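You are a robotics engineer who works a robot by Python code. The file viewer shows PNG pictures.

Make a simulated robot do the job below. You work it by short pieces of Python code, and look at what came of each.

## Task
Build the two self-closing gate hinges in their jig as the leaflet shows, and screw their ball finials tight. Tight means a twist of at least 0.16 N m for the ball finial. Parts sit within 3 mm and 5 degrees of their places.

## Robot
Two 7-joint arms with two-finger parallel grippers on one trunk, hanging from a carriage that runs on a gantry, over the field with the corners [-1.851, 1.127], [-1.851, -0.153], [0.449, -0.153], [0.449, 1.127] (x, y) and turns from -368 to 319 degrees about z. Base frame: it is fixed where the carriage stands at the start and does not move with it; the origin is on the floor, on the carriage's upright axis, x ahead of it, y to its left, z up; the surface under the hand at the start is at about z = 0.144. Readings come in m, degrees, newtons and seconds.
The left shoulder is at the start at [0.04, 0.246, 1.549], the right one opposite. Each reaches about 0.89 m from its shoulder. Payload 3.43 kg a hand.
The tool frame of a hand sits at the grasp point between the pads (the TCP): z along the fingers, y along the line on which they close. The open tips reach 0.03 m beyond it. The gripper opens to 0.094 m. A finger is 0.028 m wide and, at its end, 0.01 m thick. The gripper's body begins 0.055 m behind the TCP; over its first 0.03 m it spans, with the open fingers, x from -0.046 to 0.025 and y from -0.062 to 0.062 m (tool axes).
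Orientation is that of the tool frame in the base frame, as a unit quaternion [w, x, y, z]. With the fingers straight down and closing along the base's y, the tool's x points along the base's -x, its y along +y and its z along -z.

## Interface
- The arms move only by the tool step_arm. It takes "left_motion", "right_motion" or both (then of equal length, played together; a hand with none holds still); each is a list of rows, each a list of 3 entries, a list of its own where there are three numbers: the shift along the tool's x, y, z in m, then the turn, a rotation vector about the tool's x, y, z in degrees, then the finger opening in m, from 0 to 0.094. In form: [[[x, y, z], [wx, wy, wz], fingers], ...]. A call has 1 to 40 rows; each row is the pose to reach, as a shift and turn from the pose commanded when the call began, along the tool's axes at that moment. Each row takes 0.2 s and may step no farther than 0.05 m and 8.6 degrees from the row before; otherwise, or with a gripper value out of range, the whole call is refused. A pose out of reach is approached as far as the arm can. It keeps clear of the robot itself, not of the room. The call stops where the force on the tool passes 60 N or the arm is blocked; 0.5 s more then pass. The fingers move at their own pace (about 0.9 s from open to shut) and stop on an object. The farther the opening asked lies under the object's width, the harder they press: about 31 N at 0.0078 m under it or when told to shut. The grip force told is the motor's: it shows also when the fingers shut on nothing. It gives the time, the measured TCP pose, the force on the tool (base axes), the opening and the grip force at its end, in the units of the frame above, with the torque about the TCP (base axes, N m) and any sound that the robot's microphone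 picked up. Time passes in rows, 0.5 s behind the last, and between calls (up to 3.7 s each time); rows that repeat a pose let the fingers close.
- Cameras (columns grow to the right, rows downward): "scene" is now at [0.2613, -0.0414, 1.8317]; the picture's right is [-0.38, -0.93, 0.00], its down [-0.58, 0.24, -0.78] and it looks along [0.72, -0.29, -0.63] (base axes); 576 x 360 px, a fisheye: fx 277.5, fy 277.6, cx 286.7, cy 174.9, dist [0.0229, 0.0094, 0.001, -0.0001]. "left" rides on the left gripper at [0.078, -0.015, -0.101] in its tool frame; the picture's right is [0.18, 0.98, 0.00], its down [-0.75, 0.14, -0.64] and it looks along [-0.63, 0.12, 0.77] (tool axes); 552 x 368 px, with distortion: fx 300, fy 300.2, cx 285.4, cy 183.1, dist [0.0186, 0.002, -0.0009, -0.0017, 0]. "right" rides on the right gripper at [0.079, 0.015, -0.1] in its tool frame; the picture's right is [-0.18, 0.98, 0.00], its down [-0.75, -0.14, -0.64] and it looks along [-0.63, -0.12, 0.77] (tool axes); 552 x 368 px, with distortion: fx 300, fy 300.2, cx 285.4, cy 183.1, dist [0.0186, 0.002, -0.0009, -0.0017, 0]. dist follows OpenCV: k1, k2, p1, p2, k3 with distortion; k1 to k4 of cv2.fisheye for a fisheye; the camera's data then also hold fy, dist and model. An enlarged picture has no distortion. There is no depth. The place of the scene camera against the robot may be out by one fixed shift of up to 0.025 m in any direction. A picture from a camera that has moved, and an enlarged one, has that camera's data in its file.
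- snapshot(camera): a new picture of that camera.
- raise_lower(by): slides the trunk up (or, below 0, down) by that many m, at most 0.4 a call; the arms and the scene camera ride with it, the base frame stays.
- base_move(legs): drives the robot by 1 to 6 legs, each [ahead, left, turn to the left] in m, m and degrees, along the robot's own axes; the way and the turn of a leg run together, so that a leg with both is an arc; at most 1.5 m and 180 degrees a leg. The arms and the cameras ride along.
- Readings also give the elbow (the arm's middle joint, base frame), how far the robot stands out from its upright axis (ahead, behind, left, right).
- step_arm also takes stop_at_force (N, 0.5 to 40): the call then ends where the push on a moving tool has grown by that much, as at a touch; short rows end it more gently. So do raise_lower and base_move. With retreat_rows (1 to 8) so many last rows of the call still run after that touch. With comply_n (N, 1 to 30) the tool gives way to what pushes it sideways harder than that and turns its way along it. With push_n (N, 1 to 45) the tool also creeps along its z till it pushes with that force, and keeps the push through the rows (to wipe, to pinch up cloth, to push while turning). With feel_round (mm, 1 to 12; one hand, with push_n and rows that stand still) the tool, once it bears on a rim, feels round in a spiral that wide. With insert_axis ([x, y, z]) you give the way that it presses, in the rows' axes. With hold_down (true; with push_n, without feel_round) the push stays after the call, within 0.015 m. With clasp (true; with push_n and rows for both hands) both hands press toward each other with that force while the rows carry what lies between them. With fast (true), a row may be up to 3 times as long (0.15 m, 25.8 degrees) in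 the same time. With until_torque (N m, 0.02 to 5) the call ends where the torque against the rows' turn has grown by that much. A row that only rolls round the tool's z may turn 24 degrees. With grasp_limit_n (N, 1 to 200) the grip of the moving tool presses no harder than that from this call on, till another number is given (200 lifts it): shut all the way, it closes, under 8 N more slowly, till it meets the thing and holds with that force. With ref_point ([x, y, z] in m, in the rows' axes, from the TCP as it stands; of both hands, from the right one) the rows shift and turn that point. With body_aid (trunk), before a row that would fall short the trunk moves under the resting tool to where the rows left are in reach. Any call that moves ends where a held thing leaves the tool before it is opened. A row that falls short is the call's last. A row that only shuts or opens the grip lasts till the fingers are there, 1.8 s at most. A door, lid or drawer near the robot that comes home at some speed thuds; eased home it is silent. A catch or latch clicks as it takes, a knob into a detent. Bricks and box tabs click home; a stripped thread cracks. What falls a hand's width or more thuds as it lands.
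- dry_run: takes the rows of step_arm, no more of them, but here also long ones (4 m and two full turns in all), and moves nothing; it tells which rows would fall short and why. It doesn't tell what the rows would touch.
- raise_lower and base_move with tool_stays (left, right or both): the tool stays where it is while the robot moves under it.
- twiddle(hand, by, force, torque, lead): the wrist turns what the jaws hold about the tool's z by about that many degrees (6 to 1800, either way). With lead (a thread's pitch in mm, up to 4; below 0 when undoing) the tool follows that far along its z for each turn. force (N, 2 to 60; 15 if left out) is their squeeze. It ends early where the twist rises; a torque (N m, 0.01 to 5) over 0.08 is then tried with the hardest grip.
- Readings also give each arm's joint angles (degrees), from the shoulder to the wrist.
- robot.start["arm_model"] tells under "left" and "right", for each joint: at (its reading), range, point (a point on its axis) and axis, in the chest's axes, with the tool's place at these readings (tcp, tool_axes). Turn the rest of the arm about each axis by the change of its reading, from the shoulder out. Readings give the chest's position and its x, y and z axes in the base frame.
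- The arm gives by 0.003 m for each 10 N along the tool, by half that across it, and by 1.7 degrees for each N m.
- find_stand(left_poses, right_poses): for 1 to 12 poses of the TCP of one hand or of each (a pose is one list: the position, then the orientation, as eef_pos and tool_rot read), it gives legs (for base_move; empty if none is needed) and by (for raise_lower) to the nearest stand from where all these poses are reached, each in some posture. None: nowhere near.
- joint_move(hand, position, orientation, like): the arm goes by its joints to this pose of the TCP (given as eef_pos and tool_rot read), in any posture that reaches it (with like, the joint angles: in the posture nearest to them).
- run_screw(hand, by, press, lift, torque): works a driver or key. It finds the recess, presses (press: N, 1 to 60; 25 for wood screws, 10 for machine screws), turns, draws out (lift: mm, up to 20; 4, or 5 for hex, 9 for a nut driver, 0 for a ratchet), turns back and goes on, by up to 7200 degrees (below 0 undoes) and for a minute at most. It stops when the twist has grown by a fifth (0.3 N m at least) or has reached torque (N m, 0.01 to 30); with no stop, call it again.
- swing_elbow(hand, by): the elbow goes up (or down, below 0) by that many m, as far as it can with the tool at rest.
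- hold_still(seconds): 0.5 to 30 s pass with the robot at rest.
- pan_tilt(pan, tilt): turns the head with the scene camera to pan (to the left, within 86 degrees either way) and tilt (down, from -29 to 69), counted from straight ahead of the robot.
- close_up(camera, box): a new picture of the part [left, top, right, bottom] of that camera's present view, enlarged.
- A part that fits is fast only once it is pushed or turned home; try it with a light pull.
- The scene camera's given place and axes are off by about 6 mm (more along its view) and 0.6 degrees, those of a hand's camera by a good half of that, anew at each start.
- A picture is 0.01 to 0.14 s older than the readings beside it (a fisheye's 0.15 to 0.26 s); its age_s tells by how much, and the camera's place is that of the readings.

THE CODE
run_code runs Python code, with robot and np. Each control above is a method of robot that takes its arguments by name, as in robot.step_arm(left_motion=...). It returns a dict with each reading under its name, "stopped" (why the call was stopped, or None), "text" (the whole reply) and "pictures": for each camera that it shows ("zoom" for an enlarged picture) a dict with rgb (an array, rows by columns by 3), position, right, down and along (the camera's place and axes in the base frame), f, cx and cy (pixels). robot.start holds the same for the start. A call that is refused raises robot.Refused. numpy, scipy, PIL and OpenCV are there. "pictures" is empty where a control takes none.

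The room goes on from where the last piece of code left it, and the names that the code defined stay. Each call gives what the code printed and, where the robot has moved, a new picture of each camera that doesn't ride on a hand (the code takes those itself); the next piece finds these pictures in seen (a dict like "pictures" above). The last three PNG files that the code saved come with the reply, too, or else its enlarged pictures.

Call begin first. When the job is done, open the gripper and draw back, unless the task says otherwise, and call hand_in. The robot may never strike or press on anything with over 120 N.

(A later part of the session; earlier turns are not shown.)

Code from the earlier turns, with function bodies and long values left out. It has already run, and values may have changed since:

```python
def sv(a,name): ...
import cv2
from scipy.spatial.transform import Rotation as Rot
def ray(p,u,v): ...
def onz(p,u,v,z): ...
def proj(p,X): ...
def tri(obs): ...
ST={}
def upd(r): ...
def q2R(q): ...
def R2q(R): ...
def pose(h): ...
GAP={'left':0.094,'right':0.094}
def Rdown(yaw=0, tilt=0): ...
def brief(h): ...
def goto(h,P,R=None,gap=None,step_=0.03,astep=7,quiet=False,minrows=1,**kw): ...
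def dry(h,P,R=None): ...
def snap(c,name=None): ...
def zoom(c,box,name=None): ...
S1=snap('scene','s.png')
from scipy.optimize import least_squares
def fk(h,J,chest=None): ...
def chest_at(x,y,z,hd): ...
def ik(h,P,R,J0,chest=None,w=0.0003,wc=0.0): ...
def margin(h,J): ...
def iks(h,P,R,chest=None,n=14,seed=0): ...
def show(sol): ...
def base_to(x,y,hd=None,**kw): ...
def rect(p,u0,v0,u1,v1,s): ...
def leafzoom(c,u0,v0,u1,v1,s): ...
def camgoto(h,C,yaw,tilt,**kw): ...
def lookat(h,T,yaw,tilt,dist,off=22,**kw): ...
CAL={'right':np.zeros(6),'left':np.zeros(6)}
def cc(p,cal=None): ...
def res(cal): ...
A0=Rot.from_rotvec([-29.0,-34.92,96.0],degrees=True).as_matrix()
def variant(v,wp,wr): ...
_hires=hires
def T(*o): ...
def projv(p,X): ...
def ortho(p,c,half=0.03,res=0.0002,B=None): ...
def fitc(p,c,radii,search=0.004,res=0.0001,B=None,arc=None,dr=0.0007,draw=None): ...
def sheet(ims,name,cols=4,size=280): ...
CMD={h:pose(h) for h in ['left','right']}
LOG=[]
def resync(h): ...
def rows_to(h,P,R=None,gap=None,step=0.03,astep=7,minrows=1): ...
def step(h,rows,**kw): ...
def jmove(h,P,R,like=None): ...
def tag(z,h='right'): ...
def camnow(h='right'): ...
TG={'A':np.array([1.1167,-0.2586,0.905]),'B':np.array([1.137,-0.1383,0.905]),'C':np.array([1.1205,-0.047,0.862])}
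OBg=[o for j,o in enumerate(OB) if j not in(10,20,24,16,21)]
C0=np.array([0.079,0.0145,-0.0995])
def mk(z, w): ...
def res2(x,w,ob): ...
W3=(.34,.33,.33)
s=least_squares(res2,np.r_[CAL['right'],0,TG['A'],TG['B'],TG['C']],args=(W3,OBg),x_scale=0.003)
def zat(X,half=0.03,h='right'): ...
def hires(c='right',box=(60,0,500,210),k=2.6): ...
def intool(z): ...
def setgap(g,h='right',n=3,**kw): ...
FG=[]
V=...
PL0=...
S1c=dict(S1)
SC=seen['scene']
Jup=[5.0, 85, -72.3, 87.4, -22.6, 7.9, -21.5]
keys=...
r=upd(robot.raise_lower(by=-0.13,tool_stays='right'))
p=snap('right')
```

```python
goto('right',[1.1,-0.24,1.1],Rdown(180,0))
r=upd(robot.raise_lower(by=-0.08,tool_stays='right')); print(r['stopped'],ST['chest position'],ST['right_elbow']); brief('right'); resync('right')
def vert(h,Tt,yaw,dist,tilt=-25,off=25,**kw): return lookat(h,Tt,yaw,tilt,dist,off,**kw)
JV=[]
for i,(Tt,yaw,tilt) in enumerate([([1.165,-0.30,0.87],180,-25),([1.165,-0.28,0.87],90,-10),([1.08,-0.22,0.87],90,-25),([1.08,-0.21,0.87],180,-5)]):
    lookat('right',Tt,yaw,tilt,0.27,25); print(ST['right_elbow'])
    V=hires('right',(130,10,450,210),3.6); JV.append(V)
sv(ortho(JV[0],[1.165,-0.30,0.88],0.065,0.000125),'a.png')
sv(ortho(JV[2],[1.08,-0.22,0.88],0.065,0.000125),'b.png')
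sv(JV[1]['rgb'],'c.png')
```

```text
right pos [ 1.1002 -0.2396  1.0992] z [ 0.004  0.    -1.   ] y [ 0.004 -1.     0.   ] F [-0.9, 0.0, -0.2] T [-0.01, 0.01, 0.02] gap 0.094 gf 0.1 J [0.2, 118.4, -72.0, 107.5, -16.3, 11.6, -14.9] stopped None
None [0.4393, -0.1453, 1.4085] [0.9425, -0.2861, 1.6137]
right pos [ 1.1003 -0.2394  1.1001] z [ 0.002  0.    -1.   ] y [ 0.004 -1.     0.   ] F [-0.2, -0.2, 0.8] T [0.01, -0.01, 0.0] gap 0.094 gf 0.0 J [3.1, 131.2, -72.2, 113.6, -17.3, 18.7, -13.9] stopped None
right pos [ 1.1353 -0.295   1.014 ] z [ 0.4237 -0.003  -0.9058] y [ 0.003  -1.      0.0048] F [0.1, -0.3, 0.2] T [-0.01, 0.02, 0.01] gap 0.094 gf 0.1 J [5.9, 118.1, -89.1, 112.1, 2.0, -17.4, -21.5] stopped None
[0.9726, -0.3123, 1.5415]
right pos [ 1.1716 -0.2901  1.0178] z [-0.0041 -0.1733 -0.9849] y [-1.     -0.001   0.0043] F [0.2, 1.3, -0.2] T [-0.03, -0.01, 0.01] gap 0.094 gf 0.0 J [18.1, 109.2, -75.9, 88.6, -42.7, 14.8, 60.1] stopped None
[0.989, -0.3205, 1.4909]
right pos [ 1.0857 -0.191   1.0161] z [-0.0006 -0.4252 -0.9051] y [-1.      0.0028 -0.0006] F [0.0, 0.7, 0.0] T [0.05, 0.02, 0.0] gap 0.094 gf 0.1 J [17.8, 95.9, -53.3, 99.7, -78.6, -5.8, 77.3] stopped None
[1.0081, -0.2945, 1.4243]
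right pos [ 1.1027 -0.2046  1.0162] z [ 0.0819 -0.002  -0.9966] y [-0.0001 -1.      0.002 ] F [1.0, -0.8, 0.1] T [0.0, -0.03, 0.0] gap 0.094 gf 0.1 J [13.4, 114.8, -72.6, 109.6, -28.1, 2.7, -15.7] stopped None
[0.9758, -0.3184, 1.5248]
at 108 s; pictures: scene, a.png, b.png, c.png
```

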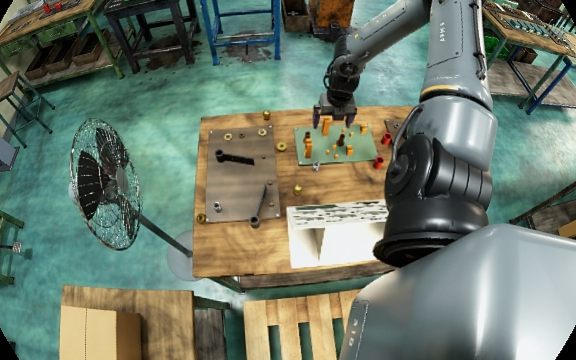

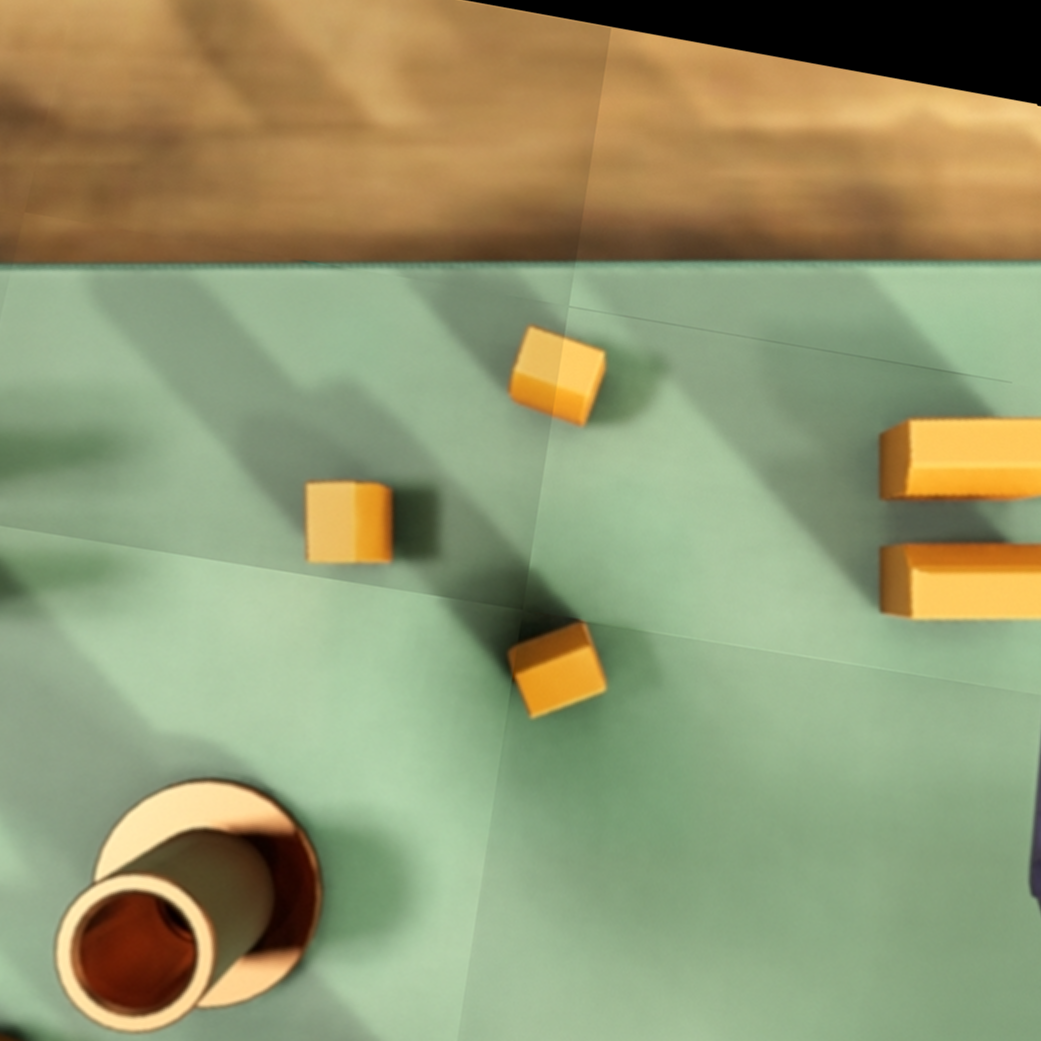

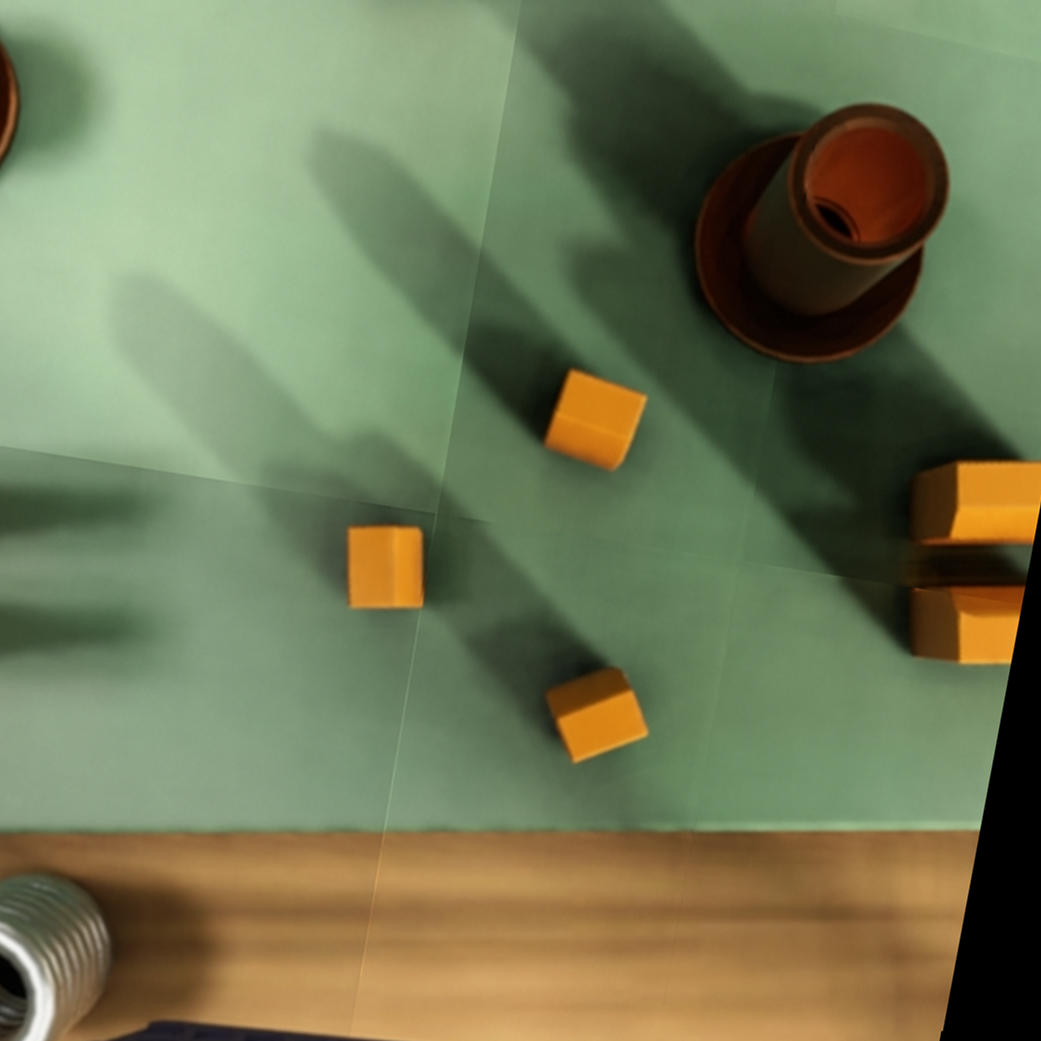

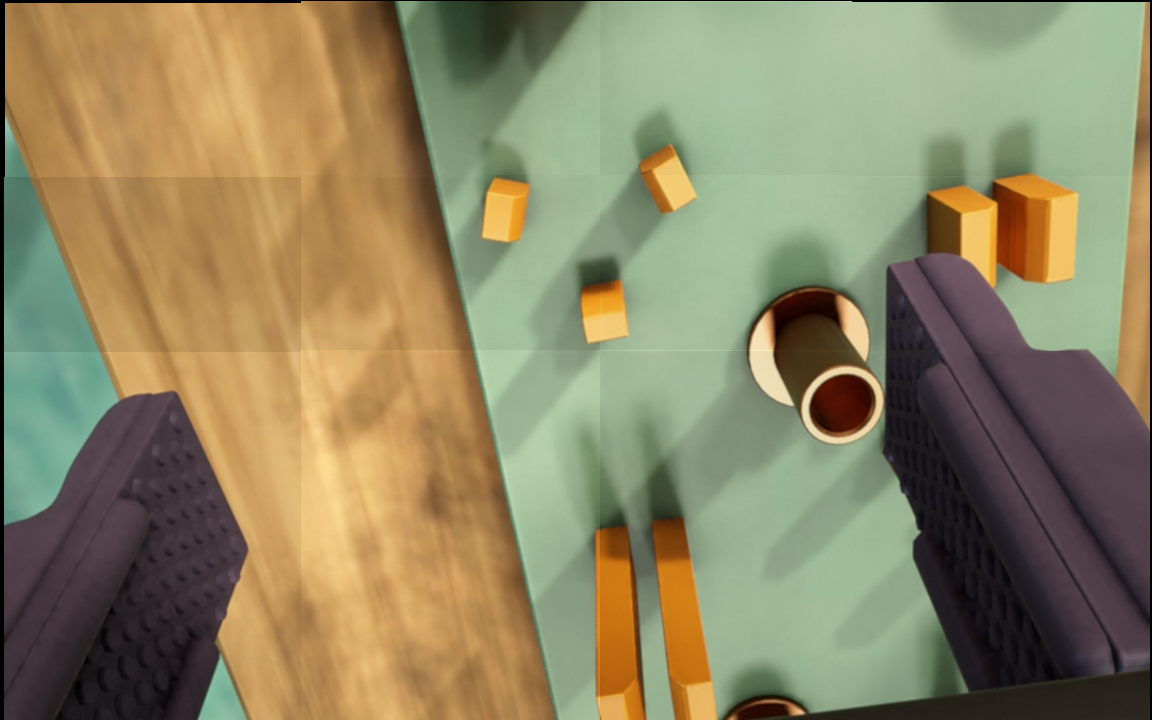

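```python
NF=np.array([1.1648,-0.2976]); NN=np.array([1.0743,-0.2230])
H='right'
def hp(X,R,hpt): return np.array(X,float)-R@np.array(hpt,float)
def up(dz,**kw): return goto(H,CMD[H][0]+[0,0,dz],**kw)
def rel(d,**kw): return goto(H,CMD[H][0]+np.array(d,float),**kw)
def toolpt(z,X):
    # base point (as measured in picture z) -> tool frame, free of pose noise
    c=cc(z); A=np.stack([c['right'],c['down'],c['along']],1); Xc=A.T@(np.array(X)-c['position'])
    t=intool(z); At=np.stack([t['right'],t['down'],t['along']],1); return t['position']+At@Xc
def toolpose(z):
    A=np.stack([z['right'],z['down'],z['along']],1); R=A@A0.T; return np.array(z['position'])-R@C0,R
# heights: jig top from the flange, block tops
D=[]
for v in [JV[0],JV[1],JV[2],JV[3]]:
    print(fitc(v,TG['A'],[0.0067,0.0088],draw=D)[:2])
R=Rdown(180,-30); HB=np.array([-0.002,0,0.02])
X=TG['A']+[0,0,-0.012]
goto(H,hp(X+[0,0,0.055],R,HB),R,gap=0.045); print(ST['right_elbow'])
z=zat(TG['A'],0.035); C,rr,s_=fitc(z,TG['A'],[0.0067,0.0088],draw=D); print(C,rr,s_)
sv(z['rgb'],'a.png'); sheet(D,'b.png',5,220)
```

```text
(array([ 1.1159, -0.258 ,  0.9076]), array([0.0071, 0.0087]))
(array([ 1.1151, -0.258 ,  0.9076]), array([0.0071, 0.0087]))
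(array([ 1.1168, -0.2584,  0.9076]), array([0.0073, 0.0087]))
(array([ 1.1166, -0.259 ,  0.9076]), array([0.0071, 0.0088]))
right pos [ 1.1081 -0.26    0.9685] z [ 0.5003 -0.0039 -0.8659] y [-0.001  -1.      0.0039] F [-0.1, 0.3, 0.1] T [0.01, 0.01, -0.02] gap 0.0448 gf 0.1 J [10.1, 108.9, -90.2, 113.8, 1.1, -33.0, -23.0] stopped None
[0.9905, -0.3196, 1.4891]
[ 1.1157 -0.2586  0.9076] [0.0073 0.0088] 0.9672986434151103
at 110 s; pictures: scene, a.png, b.png
```

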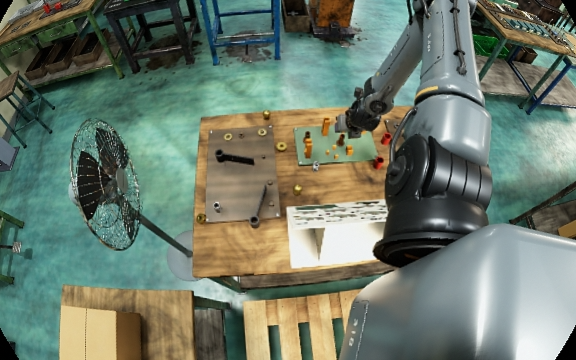

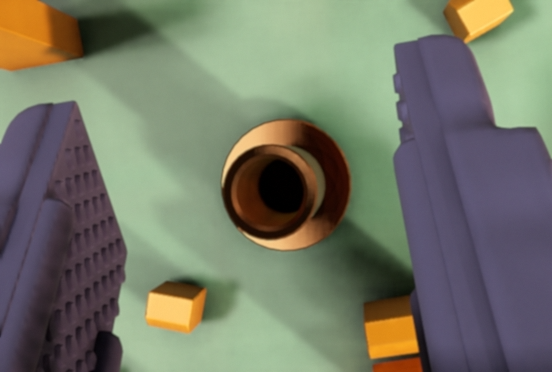

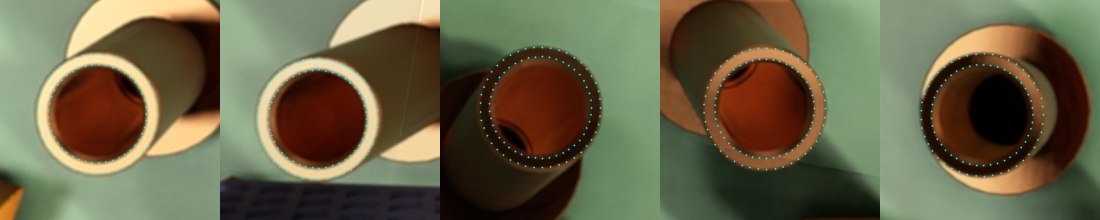

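```python
TG['A']=np.array([1.116,-0.2586,0.9076])
X=TG['A']+[0,0,-0.012]
goto(H,hp(X,R,HB),R,gap=0.036,stop_at_force=5,step_=0.01)
z0=zat(TG['A'],0.03); D=[]
C,rr,s_=fitc(z0,TG['A'],[0.0072,0.0088],draw=D); print(C,rr,s_,toolpt(z0,C))
r=setgap(0.0,n=1); brief(H)
z1=zat(TG['A'],0.03); C,rr,s_=fitc(z1,TG['A'],[0.0072,0.0088],draw=D); print(C,rr,s_,toolpt(z1,C))
up(0.06,step_=0.01)
z2=zat(TG['A']+[0,0,0.06],0.03); C,rr,s_=fitc(z2,TG['A']+[0,0,0.06],[0.0072,0.0088],draw=D); print(C,rr,s_,toolpt(z2,C))
sv(np.vstack([np.hstack([z0['rgb'],z1['rgb']]),np.hstack([z2['rgb'],z2['rgb']*0])]),'a.png')
```

```text
right pos [ 1.1068 -0.2596  0.9134] z [ 0.5003 -0.0039 -0.8659] y [-0.001  -1.      0.0039] F [0.1, -0.1, 0.1] T [-0.02, 0.02, -0.03] gap 0.0355 gf 0.0 J [9.0, 99.6, -91.0, 105.9, 3.3, -34.3, -23.4] stopped None
[ 1.1148 -0.2582  0.9076] [0.0072 0.0089] 1.3791730332946335 [ 0.0036 -0.0011  0.0088]
right pos [ 1.1085 -0.2577  0.9126] z [ 0.5003 -0.0039 -0.8659] y [-0.001  -1.      0.0039] F [-1.5, 0.1, 0.6] T [0.02, 0.03, -0.01] gap 0.0168 gf 30.8 J [9.1, 99.6, -90.9, 106.0, 3.1, -34.4, -23.4] stopped None
[ 1.1144 -0.2577  0.9076] [0.0079 0.0079] 0.81588205187071 [ 0.0029 -0.0005  0.0078]
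right pos [ 1.1083 -0.2599  0.973 ] z [ 0.5003 -0.0039 -0.8659] y [-0.001  -1.      0.0039] F [-0.5, 0.6, -1.0] T [0.01, 0.01, -0.01] gap 0.0168 gf 30.8 J [9.4, 109.9, -89.3, 114.7, 0.9, -32.8, -22.6] stopped None
[ 1.115  -0.2588  0.9676] [0.0073 0.0089] 0.7801006837435778 [ 0.0032 -0.0001  0.0088]
at 115 s; pictures: scene, a.png
```

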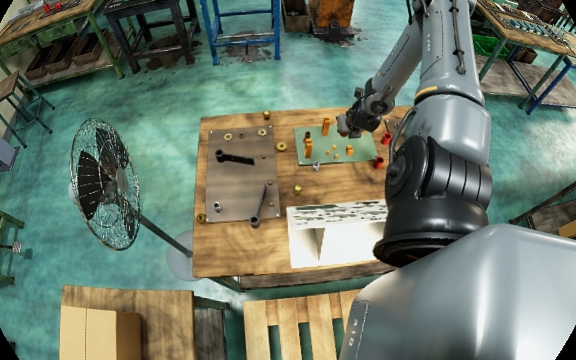

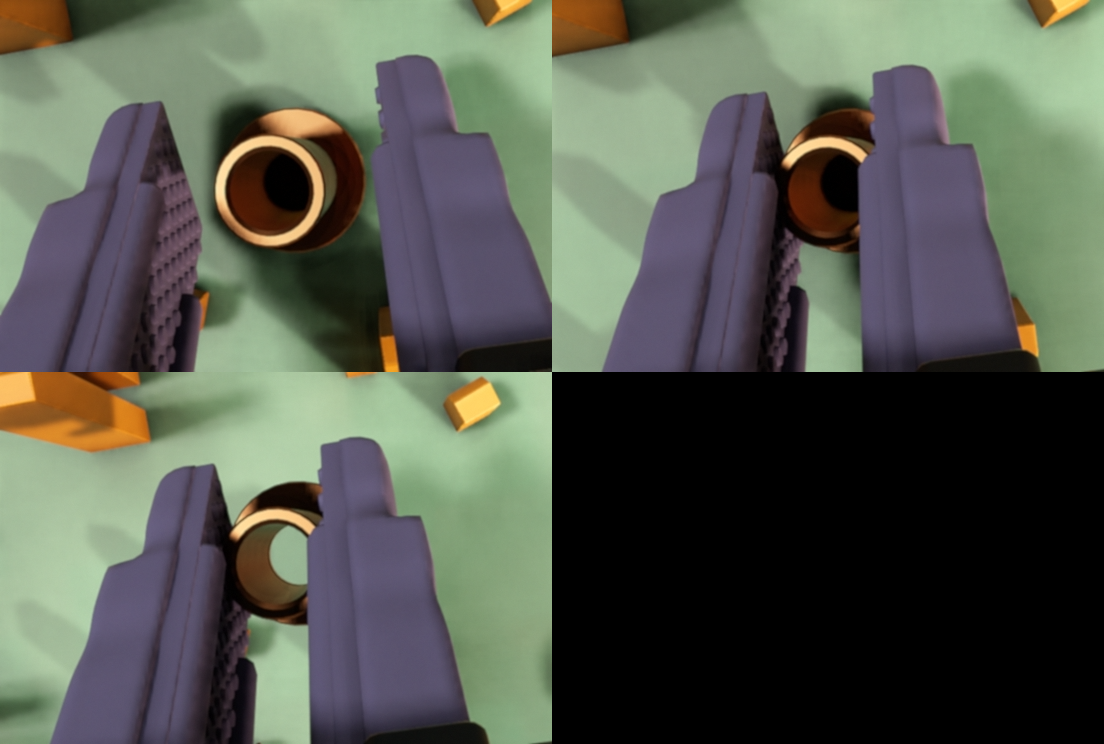

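```python
R=Rdown(90,-30)
XA=np.array([0.985,-0.265,0.9076-0.012])
goto(H,hp(XA+[0,0,0.06],R,HB),R); print(ST['right_elbow'])
goto(H,hp(XA+[0,0,0.0],R,HB),R,step_=0.015)
p0=CMD[H][0].copy()
r=goto(H,p0+[0,0,-0.02],step_=0.001,stop_at_force=3)
print(pose(H)[0]-p0)
z=zat(XA,0.05); sv(z['rgb'],'a.png')
```

```text
right pos [ 0.9842 -0.2568  0.9722] z [-0.0024 -0.505  -0.8631] y [-1.     -0.0006  0.0031] F [-1.0, 0.2, 0.0] T [0.03, -0.02, 0.02] gap 0.0167 gf 31.0 J [22.2, 96.4, -73.8, 115.2, -70.9, -15.1, 91.2] stopped None
[1.005, -0.3048, 1.4192]
right pos [ 0.9846 -0.2574  0.9117] z [ 0.0011 -0.4973 -0.8676] y [-1.     -0.0041  0.0011] F [0.4, 0.0, -1.6] T [-0.01, 0.01, 0.0] gap 0.0167 gf 30.7 J [19.1, 88.4, -75.9, 106.1, -65.6, -18.1, 88.4] stopped None
resync stopped in row 15 (right hand): the force on the tool changed by as much as was asked; the commanded pose now lies on the row's line, as far along as the tool got [-0.0004 -0.0009  0.0074] [0.1789 0.0629 0.2347]
right pos [ 0.9846 -0.2576  0.9013] z [ 0.0011 -0.4973 -0.8676] y [-1.     -0.0041  0.0011] F [-0.1, 0.4, 0.2] T [-0.04, -0.02, 0.0] gap 0.0167 gf 30.8 J [18.7, 86.8, -76.2, 104.2, -64.8, -18.5, 87.7] stopped stopped in row 15 (right hand): the force on the tool changed by as much as was asked; the commanded pose now lies on the row's line, as far along as the tool got
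[-0.0004 -0.0009 -0.0126]
at 123 s; pictures: scene, a.png
```

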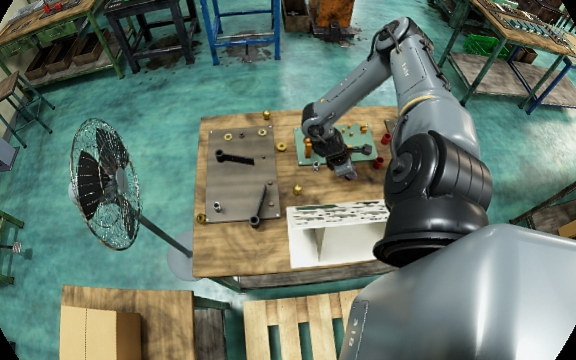

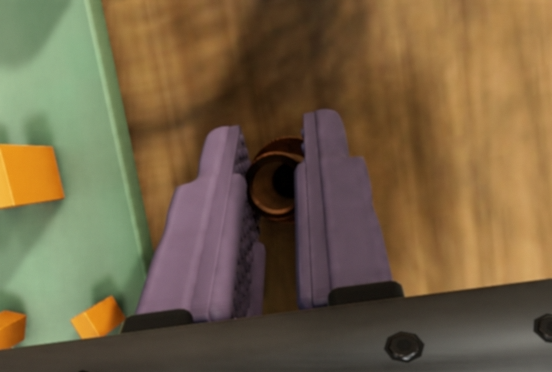

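```python
CMD[H]=(p0+[0,0,-0.0124],R)
def step(h,rows,**kw):
    r=upd(robot.step_arm(**{h+'_motion':rows},**kw))
    p0,R0=CMD[h]; d=R0@np.array(rows[-1][0]); w=np.array(rows[-1][1],float); fr=1.0
    p,R=pose(h); GAP[h]=rows[-1][2]
    if r['stopped'] and 'row\'s line' in r['stopped'] and np.linalg.norm(d)>1e-4:
        fr=float(np.clip((p-p0)@d/(d@d),0,1))
    CMD[h]=(p0+d*fr,R0@Rot.from_rotvec(w*fr,degrees=True).as_matrix())
    dp=p-CMD[h][0]; dw=Rot.from_matrix(R@CMD[h][1].T).as_rotvec(degrees=True)
    LOG.append((h,dp,dw))
    if (r['stopped'] and fr==1.0) or any(k in kw for k in('push_n','comply_n','feel_round')) or np.linalg.norm(dp)>0.006 or np.linalg.norm(dw)>2.5:
        print('resync',r['stopped'],dp,dw); resync(h)
    known=('time','left_','right_','trunk','robot x','stands','chest','head','right joints','left joints','stopped')
    for l in r['text'].split('\n'):
        if l.strip() and not l.startswith(known): print('>>',l)
    return r
def brief(h):
    p,R=pose(h)
    print('pos',p,'dCMD',np.round((p-CMD[h][0])*1000,1),'F',ST[h+'_contact_force'],'T',ST[h+'_torque'],'gap',ST[h+'_finger_gap'],'gf',ST[h+'_finger_force'],'J',np.round(ST[h+'_joint angles']).astype(int).tolist(),'elb',np.round(ST[h+'_elbow'],2),(ST.get('stopped') or '')[:70])
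setgap(0.04,n=2); up(0.07,step_=0.015)
BA=np.array([0.985,-0.265,0.8956])
z=zat(BA,0.035); D=[]; C,rr,s_=fitc(z,BA,[0.0072,0.0088],draw=D); print(C,rr,s_); BA=C
up(0.13)
TIP1=np.array([1.0689,-0.5421,1.033])
R=Rdown(202,0)
goto(H,[1.06,-0.42,1.12],R,gap=0.06)
goto(H,TIP1+[0,0,0.075],R)
V=hires('right',(130,10,450,210),3.6); sv(V['rgb'],'a.png'); PV=[V]
```

```text
pos [ 0.9831 -0.2578  0.9716] dCMD [-1.9 -1.1  0.1] F [0.7, 0.8, -0.2] T [-0.02, 0.0, 0.0] gap 0.0396 gf 0.0 J [21, 97, -73, 115, -70, -15, 91] elb [ 1.01 -0.3   1.42] 
[ 0.984  -0.2649  0.8956] [0.0073 0.0085] 0.7437365291576614
pos [ 0.9829 -0.2576  1.1015] dCMD [-2.1 -0.9 -0. ] F [-0.1, 0.7, -0.7] T [0.0, 0.0, 0.0] gap 0.0396 gf 0.2 J [14, 117, -57, 131, -72, -1, 93] elb [ 0.97 -0.31  1.55] 
pos [ 1.0592 -0.421   1.119 ] dCMD [-0.8 -1.  -1. ] F [-0.1, 0.2, 0.1] T [0.03, 0.01, 0.0] gap 0.0595 gf 0.1 J [20, 138, -106, 110, -10, 24, -58] elb [ 0.89 -0.36  1.62] 
pos [ 1.0681 -0.5421  1.1071] dCMD [-0.8  0.  -0.9] F [0.6, -0.4, -0.7] T [-0.01, -0.02, -0.02] gap 0.0595 gf 0.0 J [29, 131, -125, 92, -2, 33, -66] elb [ 0.9  -0.4   1.58]
at 132 s; pictures: scene, a.png
```

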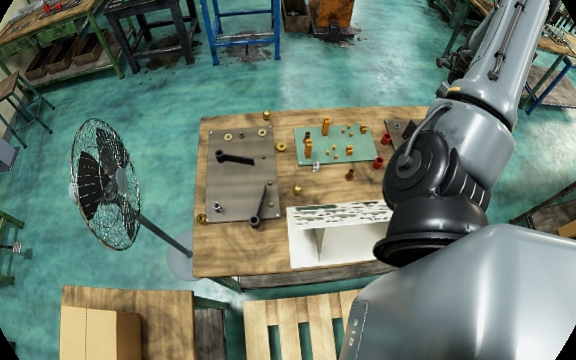

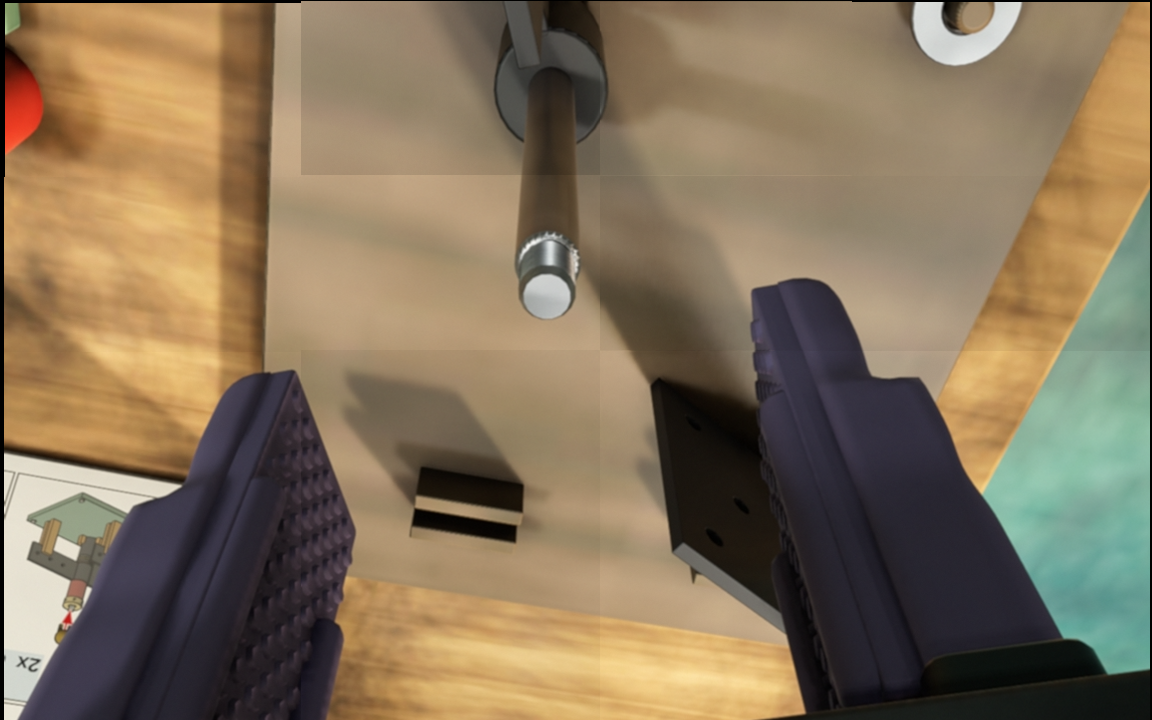

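```python
lookat(H,[1.10,-0.53,0.96],202,-25,0.27,25)
V=hires('right',(150,10,430,200),4); PV.append(V)
sv(ortho(V,[1.10,-0.53,0.96],0.06,0.000125),'a.png')
D=[]
for v in PV: print(fitc(v,TIP1,[0.004],draw=D,dr=0.0004))
print(fitc(PV[0],[1.0685,-0.5423,0.904],[0.016],draw=D),fitc(PV[1],[1.0685,-0.5423,0.904],[0.016],draw=D))
sheet(D,'b.png',4,280)
```

```text
pos [ 1.0704 -0.5341  1.1062] dCMD [0.2 0.5 0.2] F [-0.4, 0.8, 0.3] T [-0.01, -0.02, -0.01] gap 0.0595 gf 0.1 J [44, 142, -136, 99, 15, 20, -72] elb [ 0.83 -0.45  1.58] 
(array([ 1.0669, -0.543 ,  1.033 ]), array([0.0041]), np.float64(1.0343911092610278))
(array([ 1.0677, -0.5435,  1.033 ]), array([0.0041]), np.float64(0.9183280410329318))
(array([ 1.068 , -0.5426,  0.904 ]), array([0.0152]), np.float64(0.5294432159415999)) (array([ 1.0685, -0.5432,  0.904 ]), array([0.0152]), np.float64(0.5596468536576118))
at 134 s; pictures: scene, a.png, b.png
```

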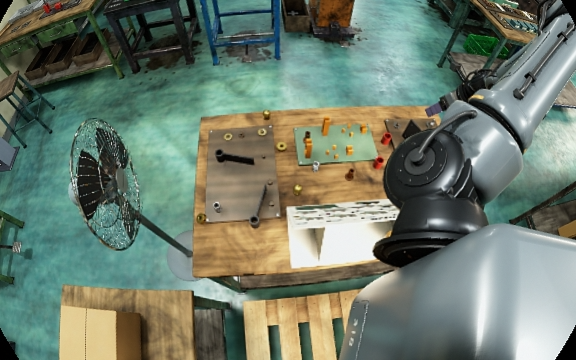

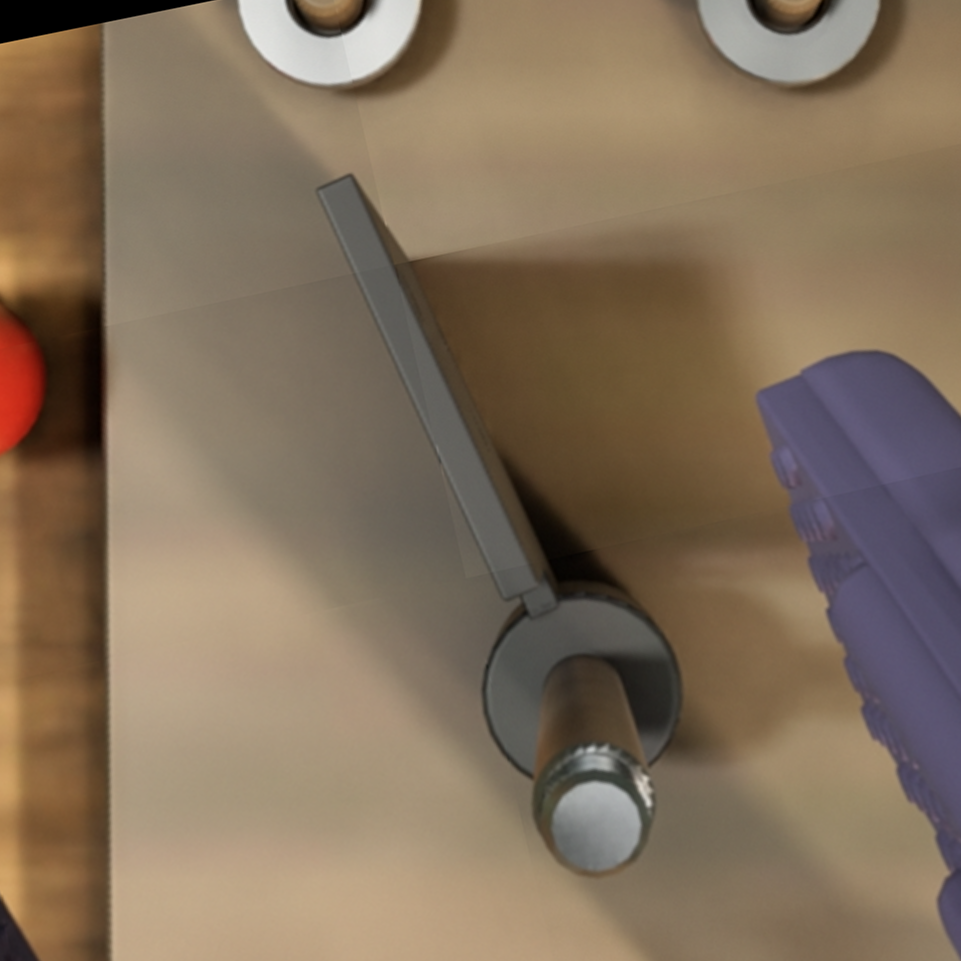

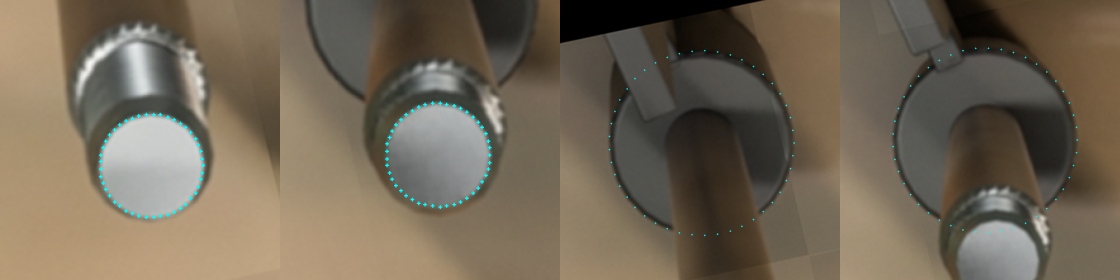

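```python
P1=np.array([1.0678,-0.5432]); R=Rdown(204.7,0)
goto(H,[*P1,1.09],R,gap=0.04)
goto(H,[*P1,0.995],R,step_=0.01,stop_at_force=5)
V=hires('right',(170,0,410,230),4); sv(V['rgb'],'a.png'); D=[]
C,rr,s_=fitc(V,[*P1,0.904],[0.015],draw=D); print(C,rr,s_,toolpt(V,C)); sheet(D,'b.png',1,300)
```

```text
pos [ 1.067  -0.5422  1.0892] dCMD [-0.8  1.  -0.8] F [0.9, 0.1, -0.5] T [0.01, 0.0, 0.02] gap 0.0397 gf 0.0 J [29, 129, -127, 91, 1, 32, -66] elb [ 0.91 -0.39  1.57] 
pos [ 1.0683 -0.5428  0.9944] dCMD [ 0.5  0.4 -0.6] F [0.4, 0.4, 0.2] T [-0.04, -0.02, 0.0] gap 0.0397 gf 0.0 J [44, 117, -142, 83, 5, 27, -64] elb [ 0.94 -0.41  1.49] 
[ 1.0673 -0.5439  0.904 ] [0.0153] 0.6407736033305909 [-0.0011 -0.      0.0912]
at 139 s; pictures: scene, a.png, b.png
```

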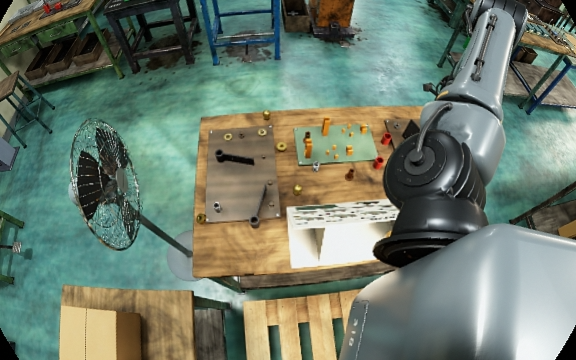

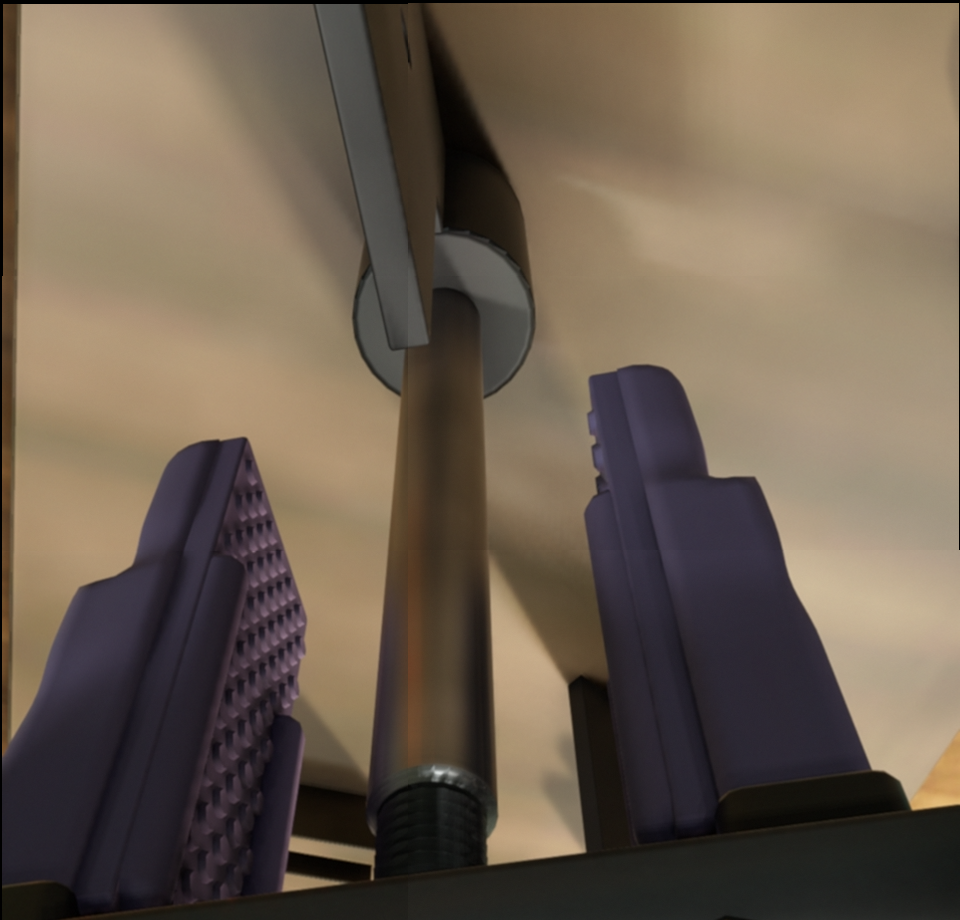

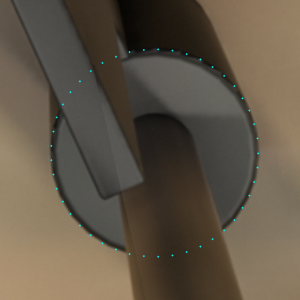

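```python
BT=np.array([[0,1,0],[-1,0,0.]])  # tool-frame ortho: right=+y, down=-x
def closeg(g=0.0,**kw):
    setgap(g,n=1,**kw); brief(H)
Vb=V
goto(H,None,None,gap=0.016,minrows=4)
closeg()
up(0.02,step_=0.005); up(0.05,step_=0.01)
V=hires('right',(170,0,410,230),4); D=[]
for v in [Vb,V]:
    print(fitc(intool(v),[-0.001,0,0.0912],[0.015],B=BT,draw=D))
sv(np.hstack([ortho(intool(v),[0.02,0,0.035],0.04,0.000125,B=BT) for v in [Vb,V]]),'a.png')
```

```text
pos [ 1.0684 -0.5429  0.9944] dCMD [ 0.6  0.3 -0.6] F [-0.5, -0.7, 0.6] T [0.01, 0.02, 0.01] gap 0.0157 gf 0.1 J [44, 117, -142, 83, 5, 27, -64] elb [ 0.94 -0.41  1.49] 
pos [ 1.0684 -0.5429  0.9944] dCMD [ 0.6  0.3 -0.6] F [-0.1, -0.5, -0.4] T [0.02, 0.01, 0.01] gap 0.0118 gf 30.7 J [44, 117, -142, 83, 5, 27, -64] elb [ 0.94 -0.41  1.49] 
pos [ 1.0675 -0.5427  1.0156] dCMD [-0.3  0.5  0.6] F [1.2, -0.1, -5.7] T [-0.02, 0.13, -0.01] gap 0.0118 gf 31.6 J [39, 120, -138, 85, 4, 28, -64] elb [ 0.93 -0.4   1.51] 
pos [ 1.0682 -0.5425  1.0638] dCMD [ 0.4  0.7 -1.2] F [-0.2, -0.1, -5.8] T [-0.02, 0.08, -0.02] gap 0.0118 gf 30.7 J [31, 125, -130, 89, 3, 30, -65] elb [ 0.92 -0.39  1.55] 
(array([-0.0011, -0.    ,  0.0912]), array([0.0153]), np.float64(0.6425854112082336))
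(array([-0.0012, -0.0004,  0.0912]), array([0.0153]), np.float64(0.6452059816810215))
at 145 s; pictures: scene, a.png
```

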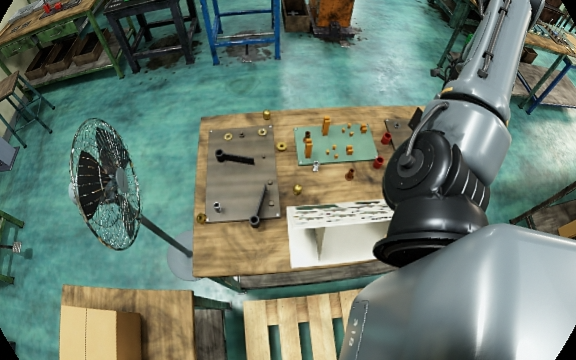

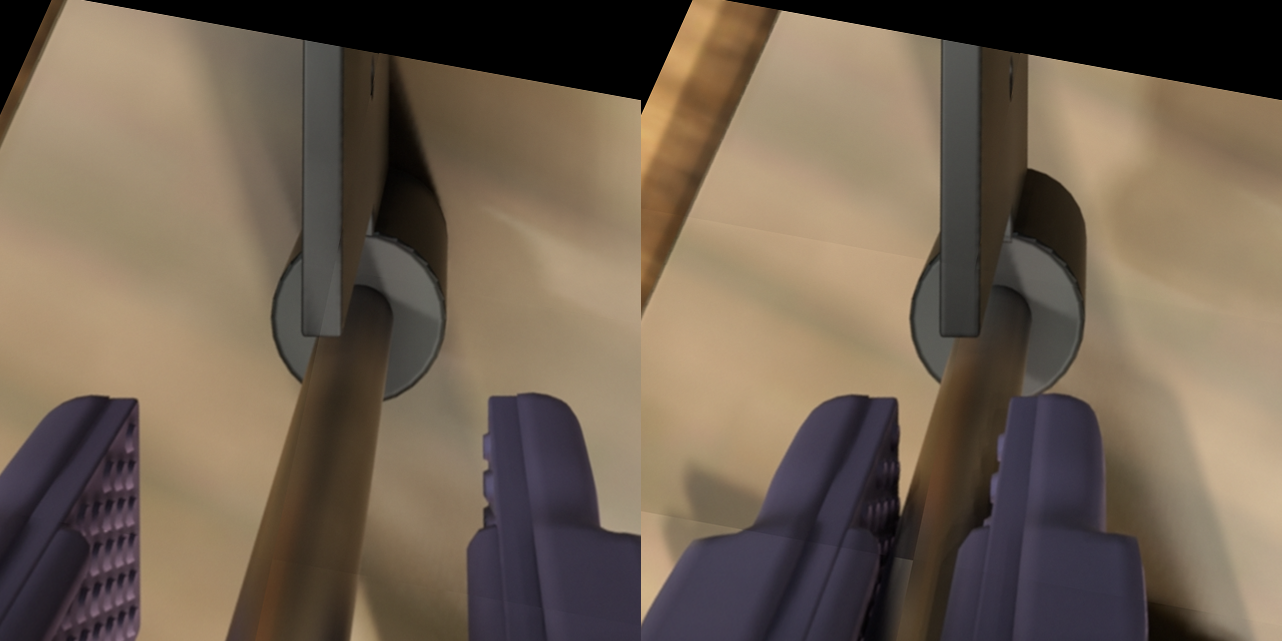

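```python
IH=np.array([-0.0012,-0.0004,0])
R=Rdown(90.15,0)
goto(H,[1.13,-0.42,1.07],Rdown(140,0),step_=0.02,astep=5)
goto(H,hp([*NF,1.065],R,IH),R,step_=0.02,astep=5)
goto(H,hp([*NF,1.028],R,IH),R,step_=0.01,stop_at_force=5)
V=hires('right',(170,0,410,230),4); sv(V['rgb'],'a.png'); D=[]
print(fitc(intool(V),[-0.001,0,0.0912],[0.015],B=BT,draw=D))
tp,tR=toolpose(V); print(tp+tR@np.array([-0.0012,-0.0004,0.135]))
im=ortho(V,[*NF,0.88],0.05,0.000125); 
for a in(90,-18,-162):
    pass
cv2.circle(im,(400,400),int(0.0243/0.000125),(0,255,255),1); sv(im,'b.png')
```

```text
pos [ 1.1284 -0.4198  1.0699] dCMD [-1.6  0.2 -0.1] F [-0.3, -0.2, -7.1] T [0.06, 0.08, -0.01] gap 0.0118 gf 31.3 J [37, 126, -106, 93, -26, 26, -3] elb [ 0.92 -0.4   1.54] 
pos [ 1.1629 -0.298   1.065 ] dCMD [-1.5  0.8  0. ] F [0.4, 0.8, -5.5] T [0.11, -0.02, -0.04] gap 0.0118 gf 31.1 J [46, 118, -91, 92, -48, 18, 50] elb [ 0.94 -0.39  1.5 ] 
pos [ 1.1638 -0.2987  1.0265] dCMD [-0.6  0.1 -1.5] F [0.9, 0.0, -6.6] T [0.11, -0.02, -0.01] gap 0.0118 gf 31.2 J [47, 114, -96, 90, -43, 16, 52] elb [ 0.96 -0.38  1.48] 
(array([-0.001 , -0.0003,  0.0912]), array([0.0153]), np.float64(0.7293860778552225))
[ 1.1637 -0.2979  0.8926]
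at 152 s; pictures: scene, a.png, b.png
```

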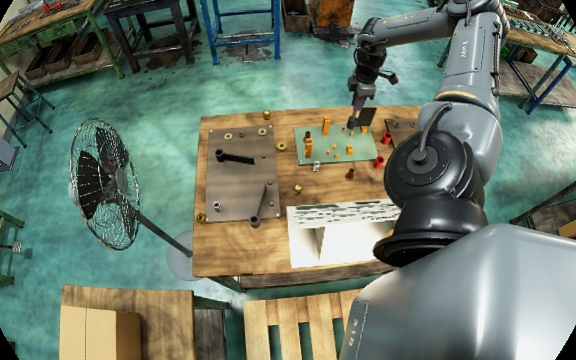

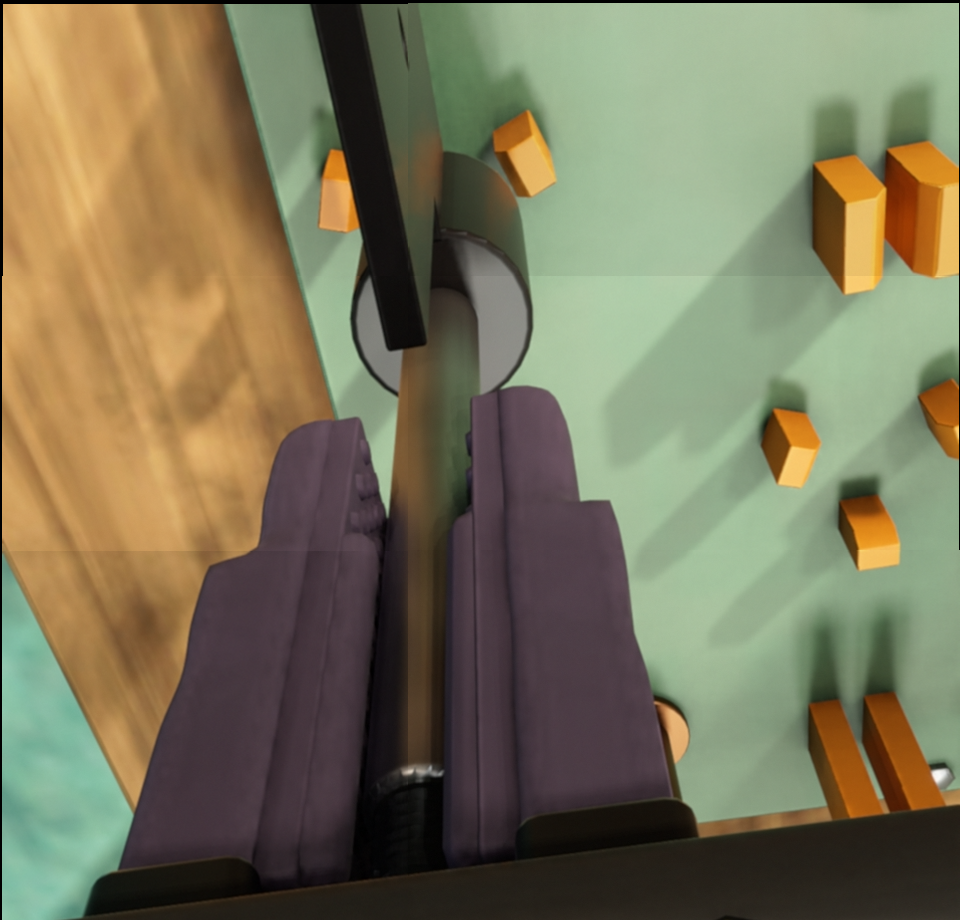

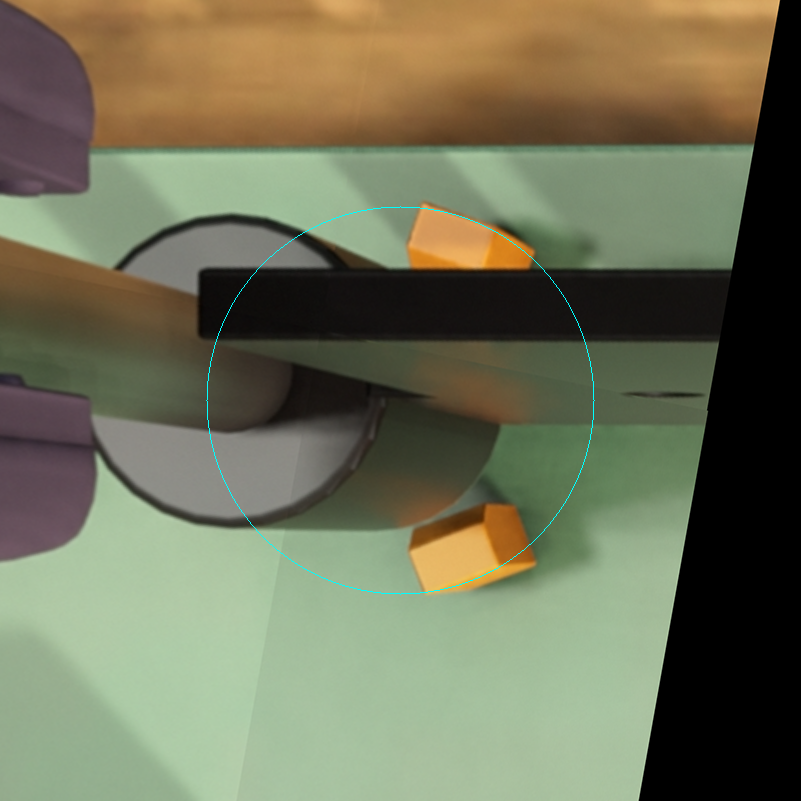

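```python
rel([0.001,0.0004,0])
goto(H,CMD[H][0]*[1,1,0]+[0,0,1.012],step_=0.002,stop_at_force=6)
if not ST['stopped']:
    goto(H,CMD[H][0]*[1,1,0]+[0,0,0.99],step_=0.0015,stop_at_force=7)
V=hires('right',(170,0,410,230),4); sv(V['rgb'],'a.png')
print(fitc(intool(V),[-0.001,0,0.0912],[0.015],B=BT))
```

```text
pos [ 1.164  -0.2989  1.0265] dCMD [-1.4 -0.5 -1.5] F [0.2, -0.1, -5.9] T [0.11, 0.01, 0.01] gap 0.0118 gf 30.6 J [46, 114, -96, 90, -43, 17, 51] elb [ 0.96 -0.38  1.48] 
pos [ 1.1644 -0.2986  1.0119] dCMD [-1.  -0.2 -0.1] F [0.0, -0.7, -4.8] T [0.1, -0.1, 0.01] gap 0.0118 gf 31.0 J [47, 112, -98, 89, -41, 16, 52] elb [ 0.96 -0.37  1.48] 
pos [ 1.1636 -0.2986  0.9955] dCMD [-1.8 -0.2  0. ] F [-0.2, 0.4, -4.6] T [0.13, -0.02, 0.01] gap 0.0118 gf 31.6 J [47, 110, -101, 87, -38, 16, 53] elb [ 0.97 -0.37  1.47] stopped in row 15 (right hand): the force on the tool changed by as mu
(array([-0.0014, -0.0004,  0.0912]), array([0.0143]), np.float64(0.6945679845542287))
at 159 s; pictures: scene, a.png
```

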